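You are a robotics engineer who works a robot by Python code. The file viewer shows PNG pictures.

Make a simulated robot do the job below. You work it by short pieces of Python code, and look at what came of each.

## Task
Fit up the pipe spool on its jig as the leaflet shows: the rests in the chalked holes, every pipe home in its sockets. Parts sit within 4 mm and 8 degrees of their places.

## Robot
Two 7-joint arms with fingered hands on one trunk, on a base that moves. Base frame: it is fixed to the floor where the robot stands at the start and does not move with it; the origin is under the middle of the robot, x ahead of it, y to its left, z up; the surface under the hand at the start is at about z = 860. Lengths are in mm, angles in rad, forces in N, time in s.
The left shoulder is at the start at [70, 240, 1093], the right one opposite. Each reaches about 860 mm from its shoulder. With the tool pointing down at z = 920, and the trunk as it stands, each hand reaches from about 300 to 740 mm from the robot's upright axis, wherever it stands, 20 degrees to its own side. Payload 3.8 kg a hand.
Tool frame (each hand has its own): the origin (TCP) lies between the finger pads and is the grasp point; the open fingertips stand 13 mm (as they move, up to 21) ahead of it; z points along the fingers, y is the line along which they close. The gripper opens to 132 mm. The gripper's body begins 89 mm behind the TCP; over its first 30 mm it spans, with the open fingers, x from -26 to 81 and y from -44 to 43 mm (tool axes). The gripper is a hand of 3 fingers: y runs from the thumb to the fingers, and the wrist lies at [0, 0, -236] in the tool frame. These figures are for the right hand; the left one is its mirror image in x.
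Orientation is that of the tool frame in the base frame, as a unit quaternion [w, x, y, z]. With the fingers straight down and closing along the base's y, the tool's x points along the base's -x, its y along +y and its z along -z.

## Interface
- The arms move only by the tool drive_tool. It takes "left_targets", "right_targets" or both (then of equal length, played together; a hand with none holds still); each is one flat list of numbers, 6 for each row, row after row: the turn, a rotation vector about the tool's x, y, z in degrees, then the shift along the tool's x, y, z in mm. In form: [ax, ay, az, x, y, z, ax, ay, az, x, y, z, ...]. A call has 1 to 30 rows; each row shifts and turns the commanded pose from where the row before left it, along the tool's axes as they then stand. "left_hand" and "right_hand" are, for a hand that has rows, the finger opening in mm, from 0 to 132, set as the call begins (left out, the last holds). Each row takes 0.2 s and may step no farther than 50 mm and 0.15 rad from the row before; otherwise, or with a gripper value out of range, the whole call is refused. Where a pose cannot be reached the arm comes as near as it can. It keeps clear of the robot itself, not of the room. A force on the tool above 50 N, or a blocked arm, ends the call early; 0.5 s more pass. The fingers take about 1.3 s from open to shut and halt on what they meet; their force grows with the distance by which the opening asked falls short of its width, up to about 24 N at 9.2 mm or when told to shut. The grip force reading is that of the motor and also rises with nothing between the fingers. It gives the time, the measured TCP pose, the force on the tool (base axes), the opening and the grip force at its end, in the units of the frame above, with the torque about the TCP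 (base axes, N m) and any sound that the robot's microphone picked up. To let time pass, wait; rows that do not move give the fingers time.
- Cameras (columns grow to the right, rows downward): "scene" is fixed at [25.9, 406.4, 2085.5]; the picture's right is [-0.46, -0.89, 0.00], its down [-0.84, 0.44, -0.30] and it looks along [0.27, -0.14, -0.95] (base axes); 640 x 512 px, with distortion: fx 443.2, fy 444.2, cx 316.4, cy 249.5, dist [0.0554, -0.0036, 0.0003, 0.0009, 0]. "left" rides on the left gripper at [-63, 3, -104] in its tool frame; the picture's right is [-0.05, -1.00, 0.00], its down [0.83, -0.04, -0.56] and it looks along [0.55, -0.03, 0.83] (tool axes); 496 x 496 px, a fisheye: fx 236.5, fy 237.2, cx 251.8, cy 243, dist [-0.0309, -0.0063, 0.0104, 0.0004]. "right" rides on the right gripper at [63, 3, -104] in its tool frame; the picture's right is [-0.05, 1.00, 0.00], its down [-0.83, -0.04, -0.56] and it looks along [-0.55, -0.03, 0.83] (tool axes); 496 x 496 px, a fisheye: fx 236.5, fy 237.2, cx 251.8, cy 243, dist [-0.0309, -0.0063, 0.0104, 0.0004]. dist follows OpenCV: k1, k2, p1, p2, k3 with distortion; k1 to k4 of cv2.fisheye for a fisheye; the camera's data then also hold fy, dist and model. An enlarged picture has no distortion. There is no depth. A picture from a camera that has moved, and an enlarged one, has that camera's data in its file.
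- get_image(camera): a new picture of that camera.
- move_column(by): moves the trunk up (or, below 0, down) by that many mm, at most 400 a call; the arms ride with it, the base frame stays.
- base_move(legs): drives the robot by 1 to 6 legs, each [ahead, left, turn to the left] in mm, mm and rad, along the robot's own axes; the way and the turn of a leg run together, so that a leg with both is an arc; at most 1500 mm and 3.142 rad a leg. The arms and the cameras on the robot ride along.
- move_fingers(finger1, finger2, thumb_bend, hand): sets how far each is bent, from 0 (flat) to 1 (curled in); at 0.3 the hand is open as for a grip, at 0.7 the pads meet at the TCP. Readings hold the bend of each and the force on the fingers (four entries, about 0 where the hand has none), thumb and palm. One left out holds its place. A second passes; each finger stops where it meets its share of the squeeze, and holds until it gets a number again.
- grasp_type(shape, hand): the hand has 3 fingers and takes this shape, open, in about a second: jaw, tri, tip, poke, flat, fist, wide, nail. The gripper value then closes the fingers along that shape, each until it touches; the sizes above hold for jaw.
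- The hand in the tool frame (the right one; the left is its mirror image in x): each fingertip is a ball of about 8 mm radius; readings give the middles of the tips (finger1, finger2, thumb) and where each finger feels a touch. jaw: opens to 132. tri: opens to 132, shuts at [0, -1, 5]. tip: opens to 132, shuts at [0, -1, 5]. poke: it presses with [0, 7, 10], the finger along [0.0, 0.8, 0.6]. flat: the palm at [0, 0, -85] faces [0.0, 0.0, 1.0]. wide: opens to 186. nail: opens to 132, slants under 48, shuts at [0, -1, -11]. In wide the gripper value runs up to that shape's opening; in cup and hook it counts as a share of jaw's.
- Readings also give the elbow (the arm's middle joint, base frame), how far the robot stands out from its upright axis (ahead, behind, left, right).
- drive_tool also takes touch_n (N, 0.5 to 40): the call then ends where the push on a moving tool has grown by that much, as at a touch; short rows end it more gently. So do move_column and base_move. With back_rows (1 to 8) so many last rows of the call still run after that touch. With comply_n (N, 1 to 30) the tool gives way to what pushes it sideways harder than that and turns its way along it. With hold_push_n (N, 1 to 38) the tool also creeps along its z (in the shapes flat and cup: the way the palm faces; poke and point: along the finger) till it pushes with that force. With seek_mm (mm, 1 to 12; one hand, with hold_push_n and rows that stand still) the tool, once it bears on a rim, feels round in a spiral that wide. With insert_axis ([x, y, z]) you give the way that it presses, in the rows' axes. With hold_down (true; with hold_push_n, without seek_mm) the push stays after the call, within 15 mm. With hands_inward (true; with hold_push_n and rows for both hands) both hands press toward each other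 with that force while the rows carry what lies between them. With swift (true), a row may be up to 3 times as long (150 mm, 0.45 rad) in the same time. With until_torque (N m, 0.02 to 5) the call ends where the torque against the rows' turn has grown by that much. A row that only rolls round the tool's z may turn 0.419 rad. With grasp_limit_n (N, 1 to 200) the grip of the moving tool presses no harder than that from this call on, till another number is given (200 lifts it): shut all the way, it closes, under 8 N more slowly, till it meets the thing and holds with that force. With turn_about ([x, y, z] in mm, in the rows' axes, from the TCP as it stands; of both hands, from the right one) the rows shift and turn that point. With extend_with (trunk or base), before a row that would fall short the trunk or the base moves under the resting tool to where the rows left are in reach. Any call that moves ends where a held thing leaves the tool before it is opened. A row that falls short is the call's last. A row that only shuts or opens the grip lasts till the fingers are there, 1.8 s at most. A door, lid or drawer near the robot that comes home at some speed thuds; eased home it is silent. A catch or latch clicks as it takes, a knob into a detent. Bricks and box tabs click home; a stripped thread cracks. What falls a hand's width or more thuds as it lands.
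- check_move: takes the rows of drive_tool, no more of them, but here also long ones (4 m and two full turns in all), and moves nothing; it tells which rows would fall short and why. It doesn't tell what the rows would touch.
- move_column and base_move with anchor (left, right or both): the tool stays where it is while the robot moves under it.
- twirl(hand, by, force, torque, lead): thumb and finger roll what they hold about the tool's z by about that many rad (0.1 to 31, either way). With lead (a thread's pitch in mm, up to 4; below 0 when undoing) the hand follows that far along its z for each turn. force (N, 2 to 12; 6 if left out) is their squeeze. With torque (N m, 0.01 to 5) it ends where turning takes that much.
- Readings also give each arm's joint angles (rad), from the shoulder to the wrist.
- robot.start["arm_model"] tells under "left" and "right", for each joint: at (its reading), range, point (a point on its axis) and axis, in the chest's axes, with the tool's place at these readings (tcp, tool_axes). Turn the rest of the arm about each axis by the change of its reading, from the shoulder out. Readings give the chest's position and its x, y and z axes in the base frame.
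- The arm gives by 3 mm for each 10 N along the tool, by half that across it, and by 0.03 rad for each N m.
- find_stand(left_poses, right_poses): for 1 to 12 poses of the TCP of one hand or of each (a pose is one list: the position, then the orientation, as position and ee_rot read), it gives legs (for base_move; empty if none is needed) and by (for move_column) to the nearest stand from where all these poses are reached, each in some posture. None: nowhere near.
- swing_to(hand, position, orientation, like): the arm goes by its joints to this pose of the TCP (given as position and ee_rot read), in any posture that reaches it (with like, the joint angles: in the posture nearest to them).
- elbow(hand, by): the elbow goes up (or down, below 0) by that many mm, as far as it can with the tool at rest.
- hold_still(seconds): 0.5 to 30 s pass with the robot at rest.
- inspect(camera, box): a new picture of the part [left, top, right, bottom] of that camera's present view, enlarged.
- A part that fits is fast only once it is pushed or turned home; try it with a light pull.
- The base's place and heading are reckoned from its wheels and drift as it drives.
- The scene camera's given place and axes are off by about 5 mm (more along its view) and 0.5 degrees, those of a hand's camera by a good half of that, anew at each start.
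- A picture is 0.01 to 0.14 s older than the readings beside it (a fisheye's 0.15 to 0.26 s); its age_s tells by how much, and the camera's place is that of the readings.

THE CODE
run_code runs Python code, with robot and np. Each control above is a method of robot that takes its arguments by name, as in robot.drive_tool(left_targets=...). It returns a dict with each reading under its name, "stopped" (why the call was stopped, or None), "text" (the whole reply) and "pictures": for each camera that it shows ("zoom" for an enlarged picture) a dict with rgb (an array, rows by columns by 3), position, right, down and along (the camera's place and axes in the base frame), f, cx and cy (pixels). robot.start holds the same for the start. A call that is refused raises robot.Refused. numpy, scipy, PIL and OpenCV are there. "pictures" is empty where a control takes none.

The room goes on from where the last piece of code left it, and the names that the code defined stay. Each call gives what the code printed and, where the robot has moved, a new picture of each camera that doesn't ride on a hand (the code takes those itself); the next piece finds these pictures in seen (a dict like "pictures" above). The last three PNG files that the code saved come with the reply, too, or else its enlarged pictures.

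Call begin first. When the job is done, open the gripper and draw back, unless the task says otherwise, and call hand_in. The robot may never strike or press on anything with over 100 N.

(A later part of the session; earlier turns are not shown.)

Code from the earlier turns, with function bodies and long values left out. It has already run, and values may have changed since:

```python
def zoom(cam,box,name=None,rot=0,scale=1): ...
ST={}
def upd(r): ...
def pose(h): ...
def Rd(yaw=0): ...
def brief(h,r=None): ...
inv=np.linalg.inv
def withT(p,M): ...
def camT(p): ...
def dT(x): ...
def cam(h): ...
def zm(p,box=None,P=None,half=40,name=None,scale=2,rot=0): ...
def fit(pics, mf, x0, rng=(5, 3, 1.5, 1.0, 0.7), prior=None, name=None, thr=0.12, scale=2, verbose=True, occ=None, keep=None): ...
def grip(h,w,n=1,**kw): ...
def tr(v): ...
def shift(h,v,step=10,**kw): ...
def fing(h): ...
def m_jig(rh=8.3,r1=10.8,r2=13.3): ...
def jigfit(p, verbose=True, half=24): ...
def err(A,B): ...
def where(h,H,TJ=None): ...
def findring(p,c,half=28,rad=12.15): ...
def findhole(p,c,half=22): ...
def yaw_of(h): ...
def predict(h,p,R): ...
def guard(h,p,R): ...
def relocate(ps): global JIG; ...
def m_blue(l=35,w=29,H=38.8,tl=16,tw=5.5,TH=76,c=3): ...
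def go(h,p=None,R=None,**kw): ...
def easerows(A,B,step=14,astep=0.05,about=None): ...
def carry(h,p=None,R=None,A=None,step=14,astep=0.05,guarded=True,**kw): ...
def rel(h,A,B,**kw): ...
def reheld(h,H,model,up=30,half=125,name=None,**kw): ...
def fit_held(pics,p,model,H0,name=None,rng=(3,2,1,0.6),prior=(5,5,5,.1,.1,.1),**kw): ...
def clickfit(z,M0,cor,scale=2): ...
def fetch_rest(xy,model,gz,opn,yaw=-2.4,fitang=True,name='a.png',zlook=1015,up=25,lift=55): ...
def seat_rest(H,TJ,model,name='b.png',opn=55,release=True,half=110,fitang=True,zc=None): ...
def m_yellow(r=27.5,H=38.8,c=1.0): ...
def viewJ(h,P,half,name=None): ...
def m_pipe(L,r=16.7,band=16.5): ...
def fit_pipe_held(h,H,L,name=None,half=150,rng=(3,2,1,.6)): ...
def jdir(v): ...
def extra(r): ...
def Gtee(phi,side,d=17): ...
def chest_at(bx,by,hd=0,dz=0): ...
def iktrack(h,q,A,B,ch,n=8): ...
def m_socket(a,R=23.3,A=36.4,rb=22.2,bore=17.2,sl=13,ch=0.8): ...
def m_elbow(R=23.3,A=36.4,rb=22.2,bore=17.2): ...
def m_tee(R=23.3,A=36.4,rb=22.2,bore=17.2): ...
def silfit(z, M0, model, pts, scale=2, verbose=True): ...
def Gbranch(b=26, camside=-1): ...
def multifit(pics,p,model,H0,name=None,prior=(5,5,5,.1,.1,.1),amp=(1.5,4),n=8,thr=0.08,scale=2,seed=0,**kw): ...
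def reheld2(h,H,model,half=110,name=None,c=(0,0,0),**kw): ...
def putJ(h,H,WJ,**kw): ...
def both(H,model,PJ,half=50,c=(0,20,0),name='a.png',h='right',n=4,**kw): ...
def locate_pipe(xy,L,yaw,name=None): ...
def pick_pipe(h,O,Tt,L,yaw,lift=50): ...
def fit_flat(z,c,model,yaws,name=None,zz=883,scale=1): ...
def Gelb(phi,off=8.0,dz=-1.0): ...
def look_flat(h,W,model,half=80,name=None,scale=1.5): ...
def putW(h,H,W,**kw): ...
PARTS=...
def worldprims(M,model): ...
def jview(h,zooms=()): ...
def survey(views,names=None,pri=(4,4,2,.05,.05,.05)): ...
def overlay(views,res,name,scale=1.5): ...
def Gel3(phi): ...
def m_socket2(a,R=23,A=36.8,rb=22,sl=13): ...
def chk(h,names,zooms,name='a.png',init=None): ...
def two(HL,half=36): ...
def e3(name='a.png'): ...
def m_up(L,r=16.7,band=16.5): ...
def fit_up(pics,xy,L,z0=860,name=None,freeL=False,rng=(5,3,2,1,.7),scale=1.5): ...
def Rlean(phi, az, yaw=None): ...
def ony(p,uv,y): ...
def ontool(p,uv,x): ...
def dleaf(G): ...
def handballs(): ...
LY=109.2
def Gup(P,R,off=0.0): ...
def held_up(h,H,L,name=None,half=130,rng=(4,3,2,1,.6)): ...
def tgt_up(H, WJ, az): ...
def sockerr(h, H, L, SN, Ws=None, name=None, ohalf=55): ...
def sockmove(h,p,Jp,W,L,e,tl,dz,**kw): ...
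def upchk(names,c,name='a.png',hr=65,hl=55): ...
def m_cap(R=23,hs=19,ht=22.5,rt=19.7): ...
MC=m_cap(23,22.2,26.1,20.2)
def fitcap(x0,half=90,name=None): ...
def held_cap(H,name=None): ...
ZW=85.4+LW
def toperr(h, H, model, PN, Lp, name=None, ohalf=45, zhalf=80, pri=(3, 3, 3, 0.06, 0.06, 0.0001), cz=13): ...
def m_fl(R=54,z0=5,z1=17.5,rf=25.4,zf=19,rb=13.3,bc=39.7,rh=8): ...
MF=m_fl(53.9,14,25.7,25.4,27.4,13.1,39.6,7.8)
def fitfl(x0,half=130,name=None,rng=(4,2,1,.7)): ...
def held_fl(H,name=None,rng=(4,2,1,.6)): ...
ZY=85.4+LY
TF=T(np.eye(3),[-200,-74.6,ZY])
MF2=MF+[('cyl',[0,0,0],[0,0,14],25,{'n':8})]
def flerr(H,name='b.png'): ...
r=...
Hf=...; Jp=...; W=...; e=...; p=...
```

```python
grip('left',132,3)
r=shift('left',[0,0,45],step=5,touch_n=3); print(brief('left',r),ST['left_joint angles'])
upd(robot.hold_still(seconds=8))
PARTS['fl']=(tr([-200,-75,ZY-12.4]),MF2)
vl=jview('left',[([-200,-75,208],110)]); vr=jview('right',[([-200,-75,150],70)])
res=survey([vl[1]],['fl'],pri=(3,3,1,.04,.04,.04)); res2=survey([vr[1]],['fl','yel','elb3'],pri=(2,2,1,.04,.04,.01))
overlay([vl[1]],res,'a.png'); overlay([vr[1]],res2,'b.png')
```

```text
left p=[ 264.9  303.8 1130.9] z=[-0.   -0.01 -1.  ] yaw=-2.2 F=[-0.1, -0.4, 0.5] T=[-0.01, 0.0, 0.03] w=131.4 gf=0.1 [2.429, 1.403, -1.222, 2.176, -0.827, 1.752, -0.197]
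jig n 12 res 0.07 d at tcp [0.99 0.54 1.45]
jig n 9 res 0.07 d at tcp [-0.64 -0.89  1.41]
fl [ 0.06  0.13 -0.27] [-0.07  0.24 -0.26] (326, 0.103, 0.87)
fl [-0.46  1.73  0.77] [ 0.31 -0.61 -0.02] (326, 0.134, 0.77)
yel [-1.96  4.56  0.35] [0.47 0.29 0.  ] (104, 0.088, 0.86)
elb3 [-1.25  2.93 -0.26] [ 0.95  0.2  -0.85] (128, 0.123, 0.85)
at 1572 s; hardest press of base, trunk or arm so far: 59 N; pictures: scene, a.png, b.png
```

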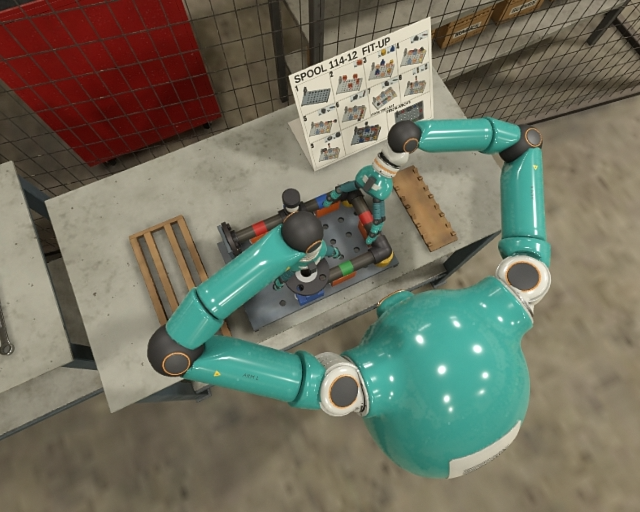

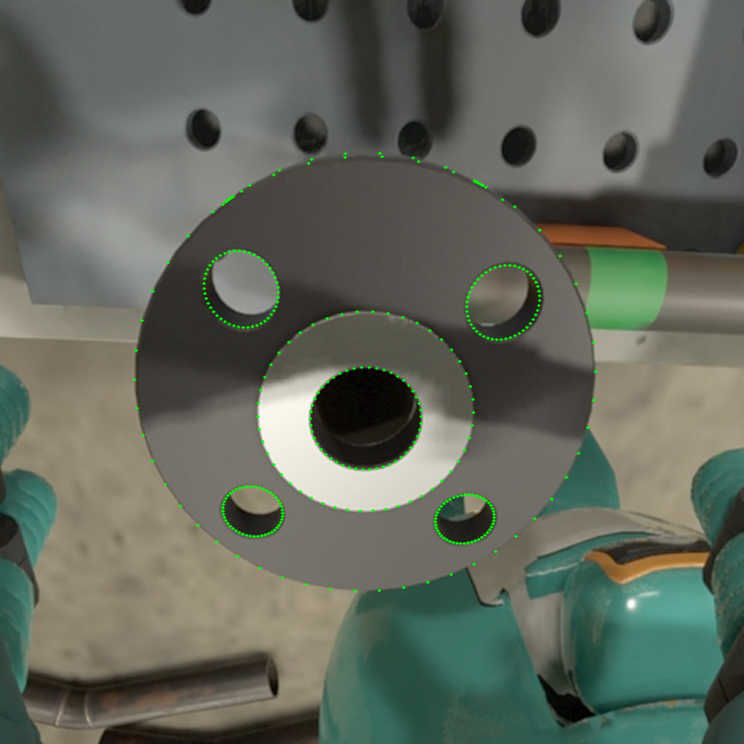

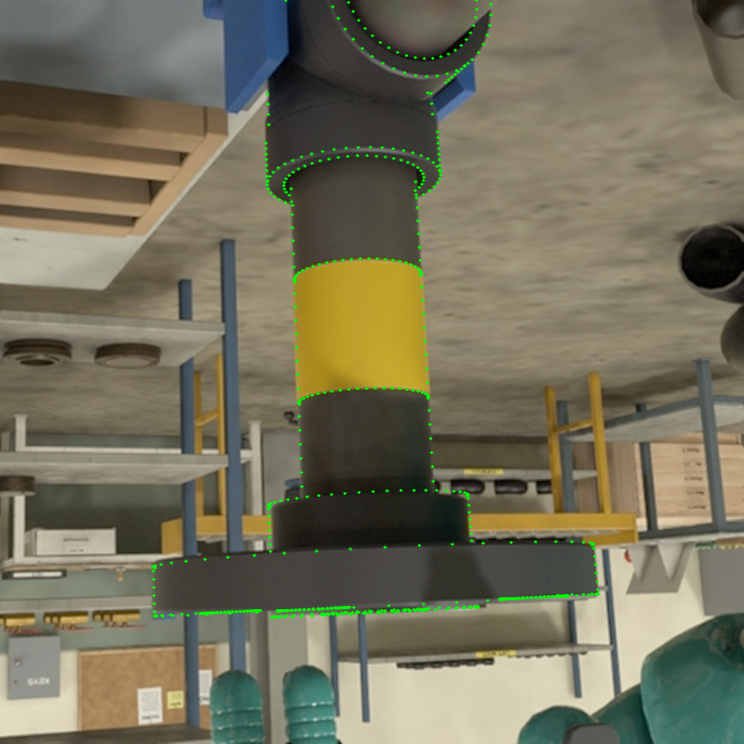

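```python
r=shift('left',[0,0,15],step=5,touch_n=4)
r=go('left',[385,400,1135],Rd(30),step=15,touch_n=8); print(brief('left',r),ST['left_joint angles'],ST['left_elbow'])
V1=jview('left',[([-200,-75,140],55),([0,-25,62],60),([0,-125,110],50)])
r=go('right',[360,110,1075],Rd(60),hand=132,step=12,touch_n=6); print(brief('right',r),ST['right_joint angles'],ST['right_elbow'])
V2=jview('right',[([0,-300,62],60),([-200,-300,62],60),([0,-125,110],50),([0,-212,62],50),([-100,-300,62],70),([-200,-187,62],55)])
r=go('right',[400,130,1075],Rd(-10),step=12,touch_n=6); print(brief('right',r),ST['right_joint angles'],ST['right_elbow'])
V3=jview('right',[([0,-300,62],60),([0,-125,110],55),([0,-212,62],60),([-100,-300,62],70)])
r=go('left',[400,380,1130],Rd(80),step=15,touch_n=8); print(brief('left',r),ST['left_joint angles'],ST['left_elbow'])
V4=jview('left',[([-200,-75,140],55),([0,-25,62],60),([0,-125,110],50)])
PARTS['cap']=(tr([0,-125,ZW-12.4]),MC)
res=survey(V1+V2+V3+V4,pri=(3,3,1,.03,.03,.03))
overlay([V1[0],V2[0]],res,'a.png'); overlay([V3[0],V4[0]],res,'b.png')
```

```text
left p=[ 384.   399.8 1133.2] z=[-0.   -0.01 -1.  ] yaw=30.0 F=[-0.9, -0.1, 0.0] T=[-0.01, 0.0, 0.02] w=131.4 gf=0.0 [2.374, 1.473, -1.396, 1.784, -1.051, 1.868, -0.145] [190.9, 606.0, 1269.2]
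jig n 16 res 0.07 d at tcp [0.63 0.24 1.08]
right p=[ 360.   108.2 1074.9] z=[ 0.  0. -1.] yaw=59.9 F=[0.0, 0.7, 0.3] T=[-0.02, 0.0, -0.03] w=131.2 gf=0.0 [2.344, 0.871, -1.332, 1.792, 2.054, -1.641, -1.154] [300.5, -181.5, 1278.0]
jig n 15 res 0.11 d at tcp [-0.31 -0.32  1.32]
right p=[ 399.7  129.5 1076.7] z=[-0. -0. -1.] yaw=-10.3 F=[-0.1, 0.0, -0.2] T=[0.01, 0.01, 0.0] w=131.2 gf=0.1 [2.456, 0.784, -1.539, 1.592, 2.122, -1.557, -0.096] [292.9, -149.6, 1304.8]
jig n 10 res 0.06 d at tcp [-0.68 -1.29 -0.29]
left p=[ 401.1  381.7 1130.6] z=[ 0. -0. -1.] yaw=80.3 F=[-0.1, 0.9, -0.9] T=[-0.02, -0.03, 0.03] w=131.5 gf=0.1 [2.419, 1.401, -1.489, 1.74, -1.058, 1.813, 0.731] [201.7, 589.2, 1284.7]
jig n 16 res 0.08 d at tcp [0.89 0.66 0.67]
red1 [0.62 0.5  0.53] [-0.05 -0.   -0.08] (870, 0.387, 0.4)
tee [ 1.46  0.68 -0.03] [ 0.53 -0.52  0.18] (1650, 0.381, 0.42)
blue [ 0.6  -0.   -0.67] [ 0.11  0.   -0.11] (647, 0.292, 0.5)
elb1 [ 1.07  0.29 -1.14] [0.82 0.8  0.26] (1270, 0.365, 0.44)
red2 [ 0.64  0.19 -0.16] [-0.    0.54 -0.38] (646, 0.253, 0.53)
elb2 [ 0.27  0.78 -0.43] [ 0.28 -1.29  1.35] (1002, 0.476, 0.34)
green [0.78 0.62 0.94] [ 0.82  0.   -0.72] (606, 0.378, 0.41)
elb3 [-0.24 -0.52 -0.82] [ 0.01 -0.07  1.54] (510, 0.292, 0.51)
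yel [1.89 2.05 2.75] [-1.18  0.76  0.01] (200, 0.225, 0.64)
wht [0.89 0.53 1.59] [-1.23 -0.3   0.02] (450, 0.235, 0.56)
cap [ 0.59 -0.29  1.05] [-1.27 -0.13  0.29] (773, 0.345, 0.46)
fl [0.94 1.02 0.12] [ 0.09  0.09 -0.44] (1079, 0.286, 0.52)
at 1588 s; hardest press of base, trunk or arm so far: 59 N; pictures: scene, a.png, b.png
```

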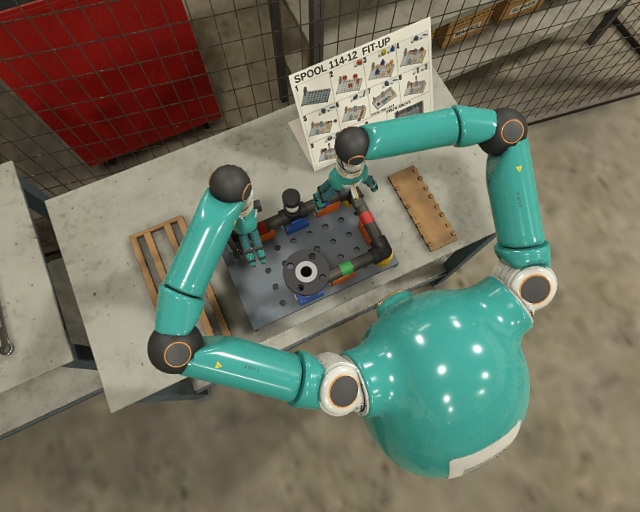

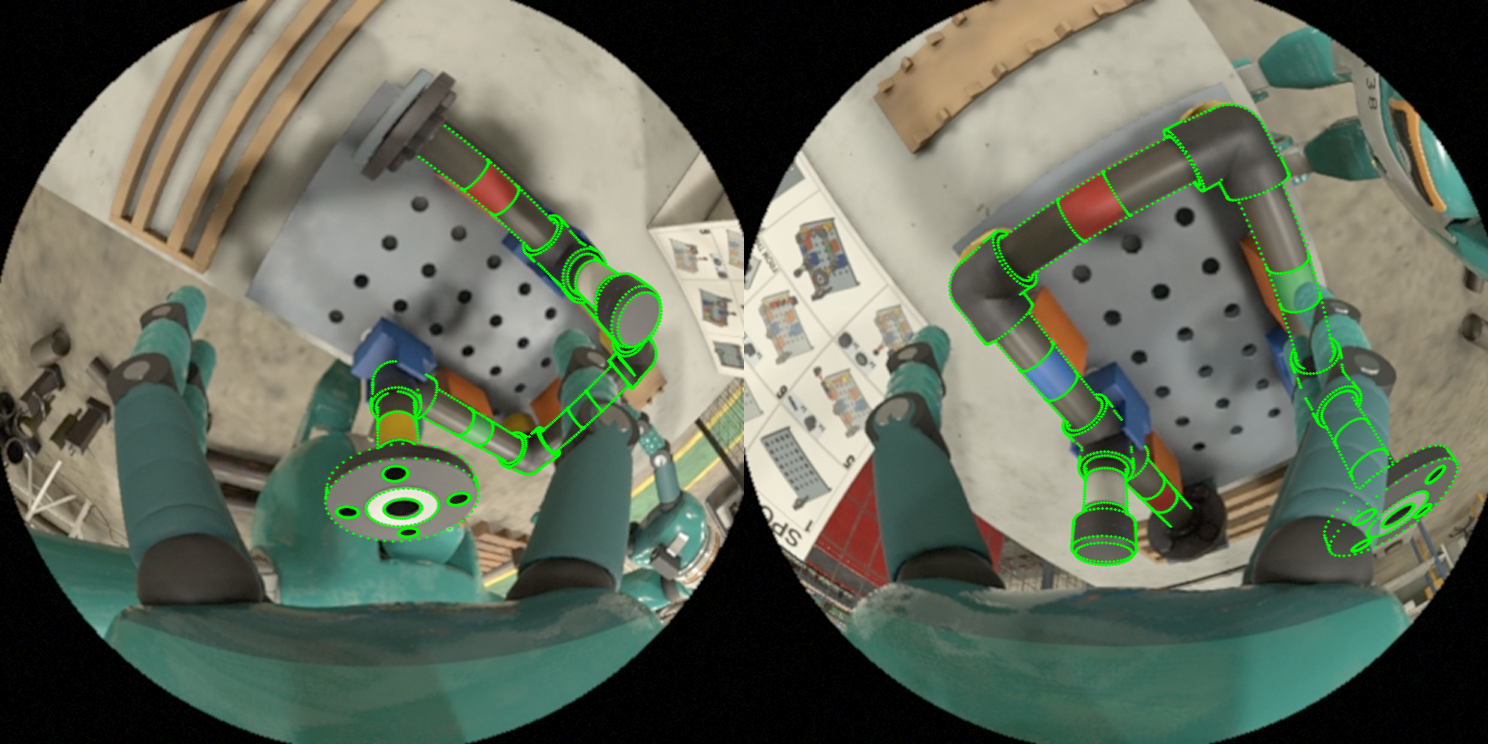

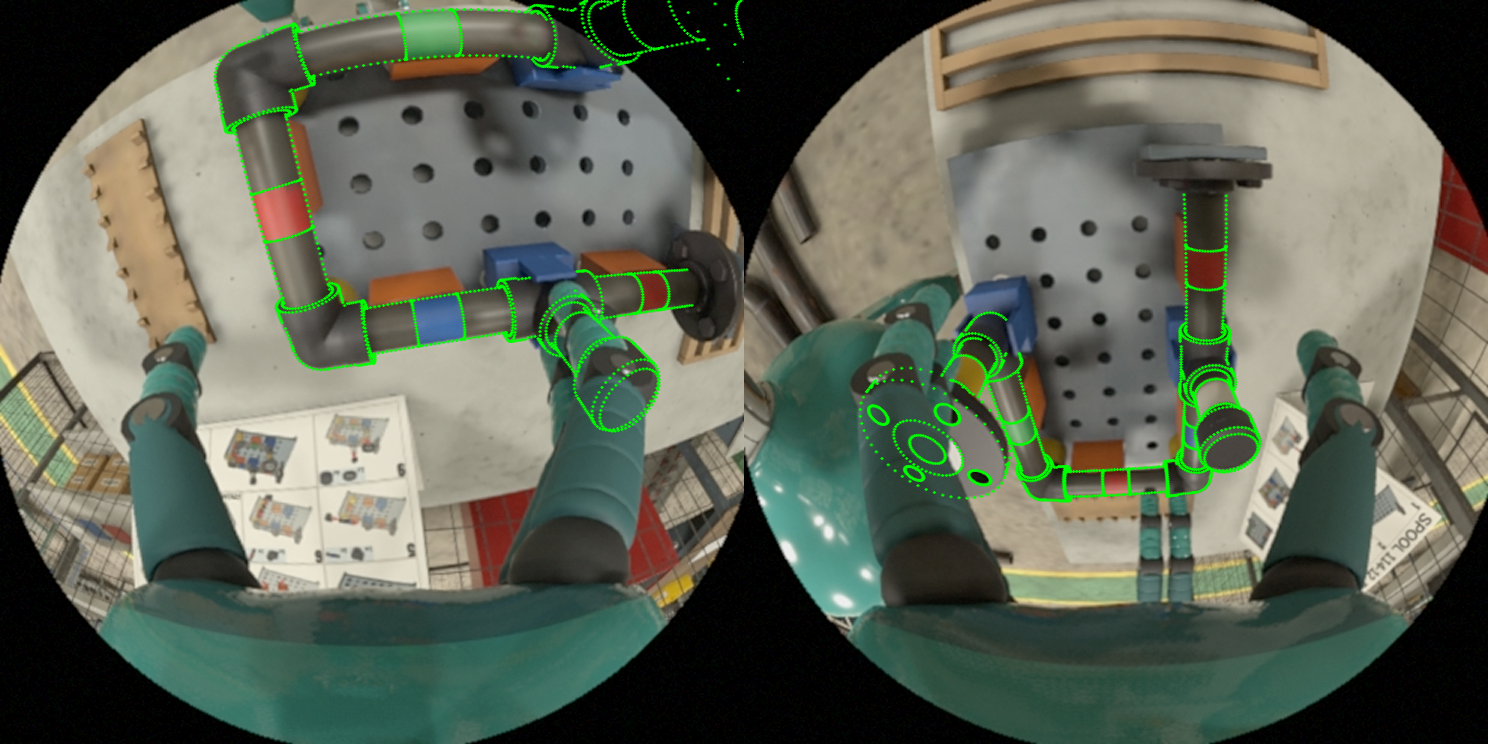

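```python
r=go('right',[385,60,1110],Rd(0),step=15,touch_n=8)
r=go('right',[340,-200,1110],Rd(0),step=20); print(brief('right',r),ST['right_joint angles'],ST['right_elbow'])
r=go('left',[350,600,1120],Rd(20),step=20,touch_n=8); print(brief('left',r),ST['left_joint angles'],ST['left_elbow'])
upd(robot.hold_still(seconds=15))
z=zoom('scene',[205,165,415,335],'a.png',scale=1.8)
z=zoom('scene',[335,85,440,160],'b.png',scale=1.8)
print(ST['hardest press of base, trunk or arm so far'])
```

```text
right p=[ 336.9 -200.5 1110.8] z=[-0. -0. -1.] yaw=0.0 F=[0.6, -0.2, -0.1] T=[-0.01, -0.02, -0.01] w=131.2 gf=0.0 [2.4, 1.728, -1.422, 1.951, 2.091, -1.892, -0.759] [128.9, -381.4, 1243.6]
left p=[ 352.3  600.2 1120.8] z=[-0. -0. -1.] yaw=19.7 F=[-0.6, -0.9, -0.7] T=[0.0, 0.07, 0.0] w=131.5 gf=0.2 [2.25, 1.862, -1.342, 1.648, -1.225, 2.009, -0.873] [95.8, 664.0, 1223.3]
59 N
at 1619 s; hardest press of base, trunk or arm so far: 59 N; pictures: scene, a.png, b.png
```

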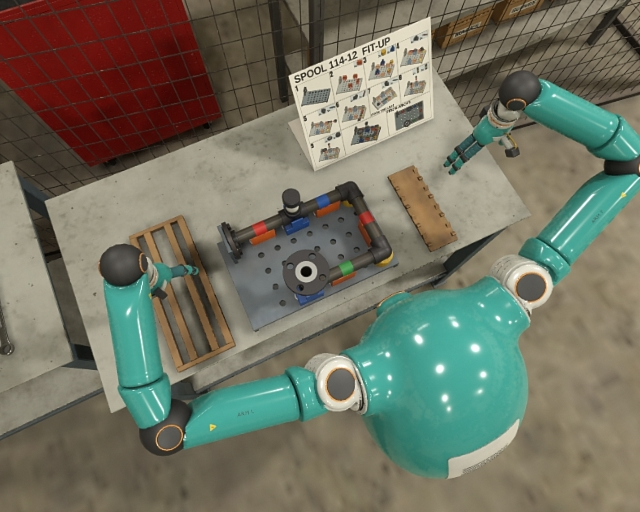

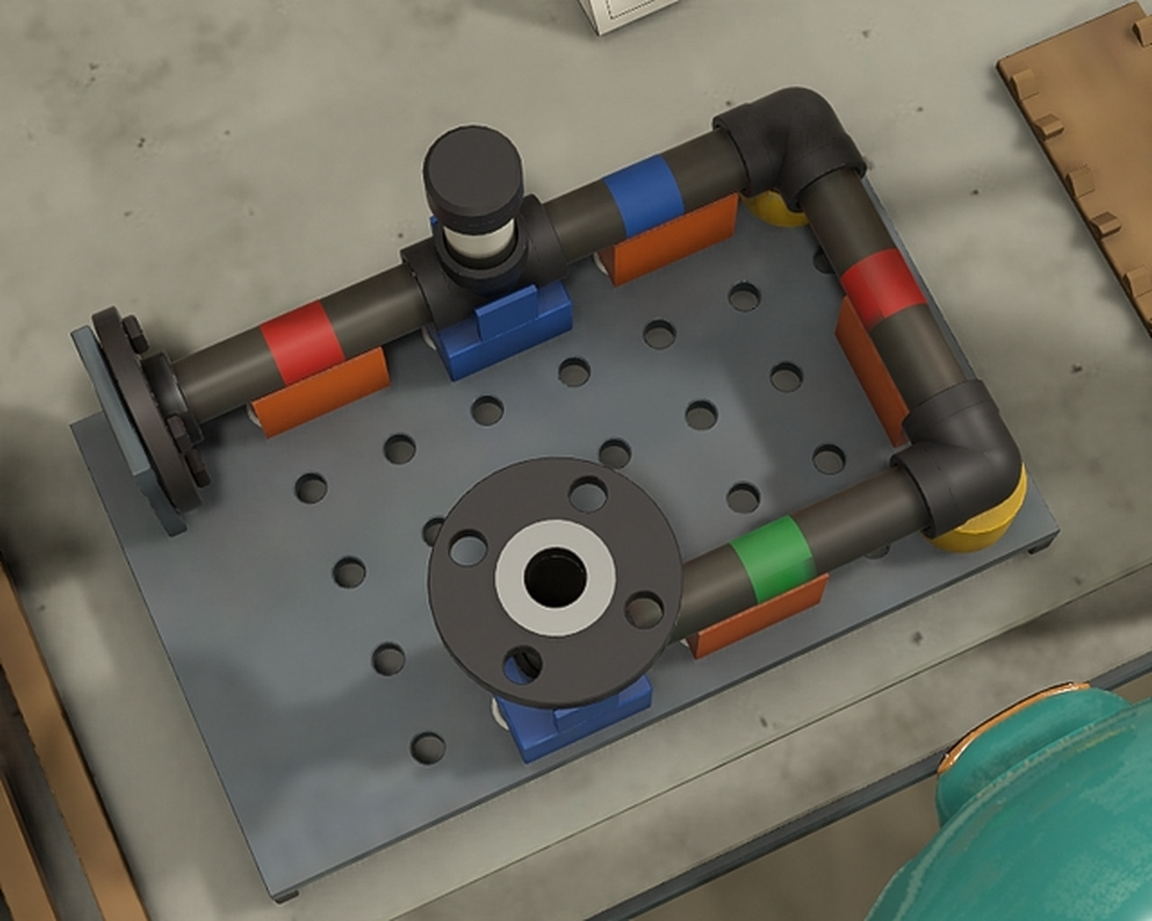

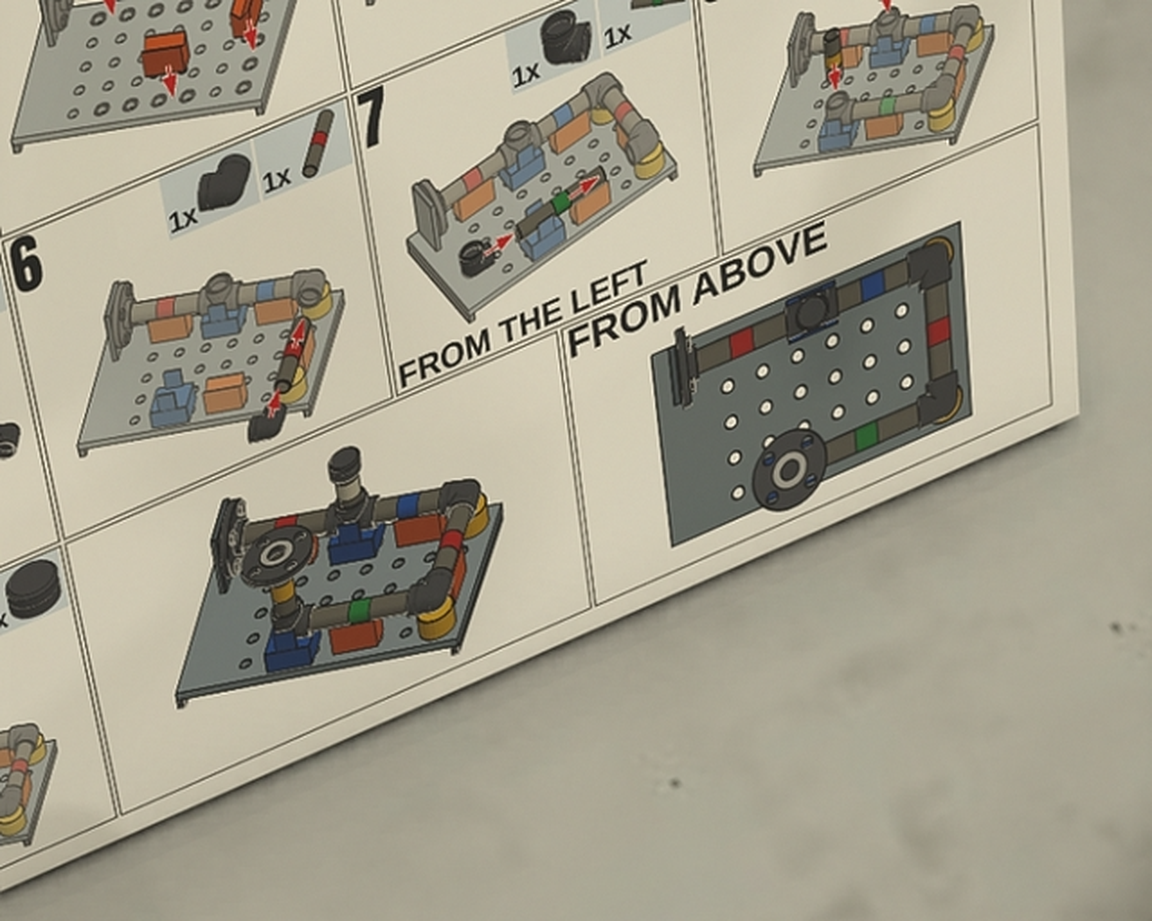

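Request:
hand_in()

```text
Handed in.
```

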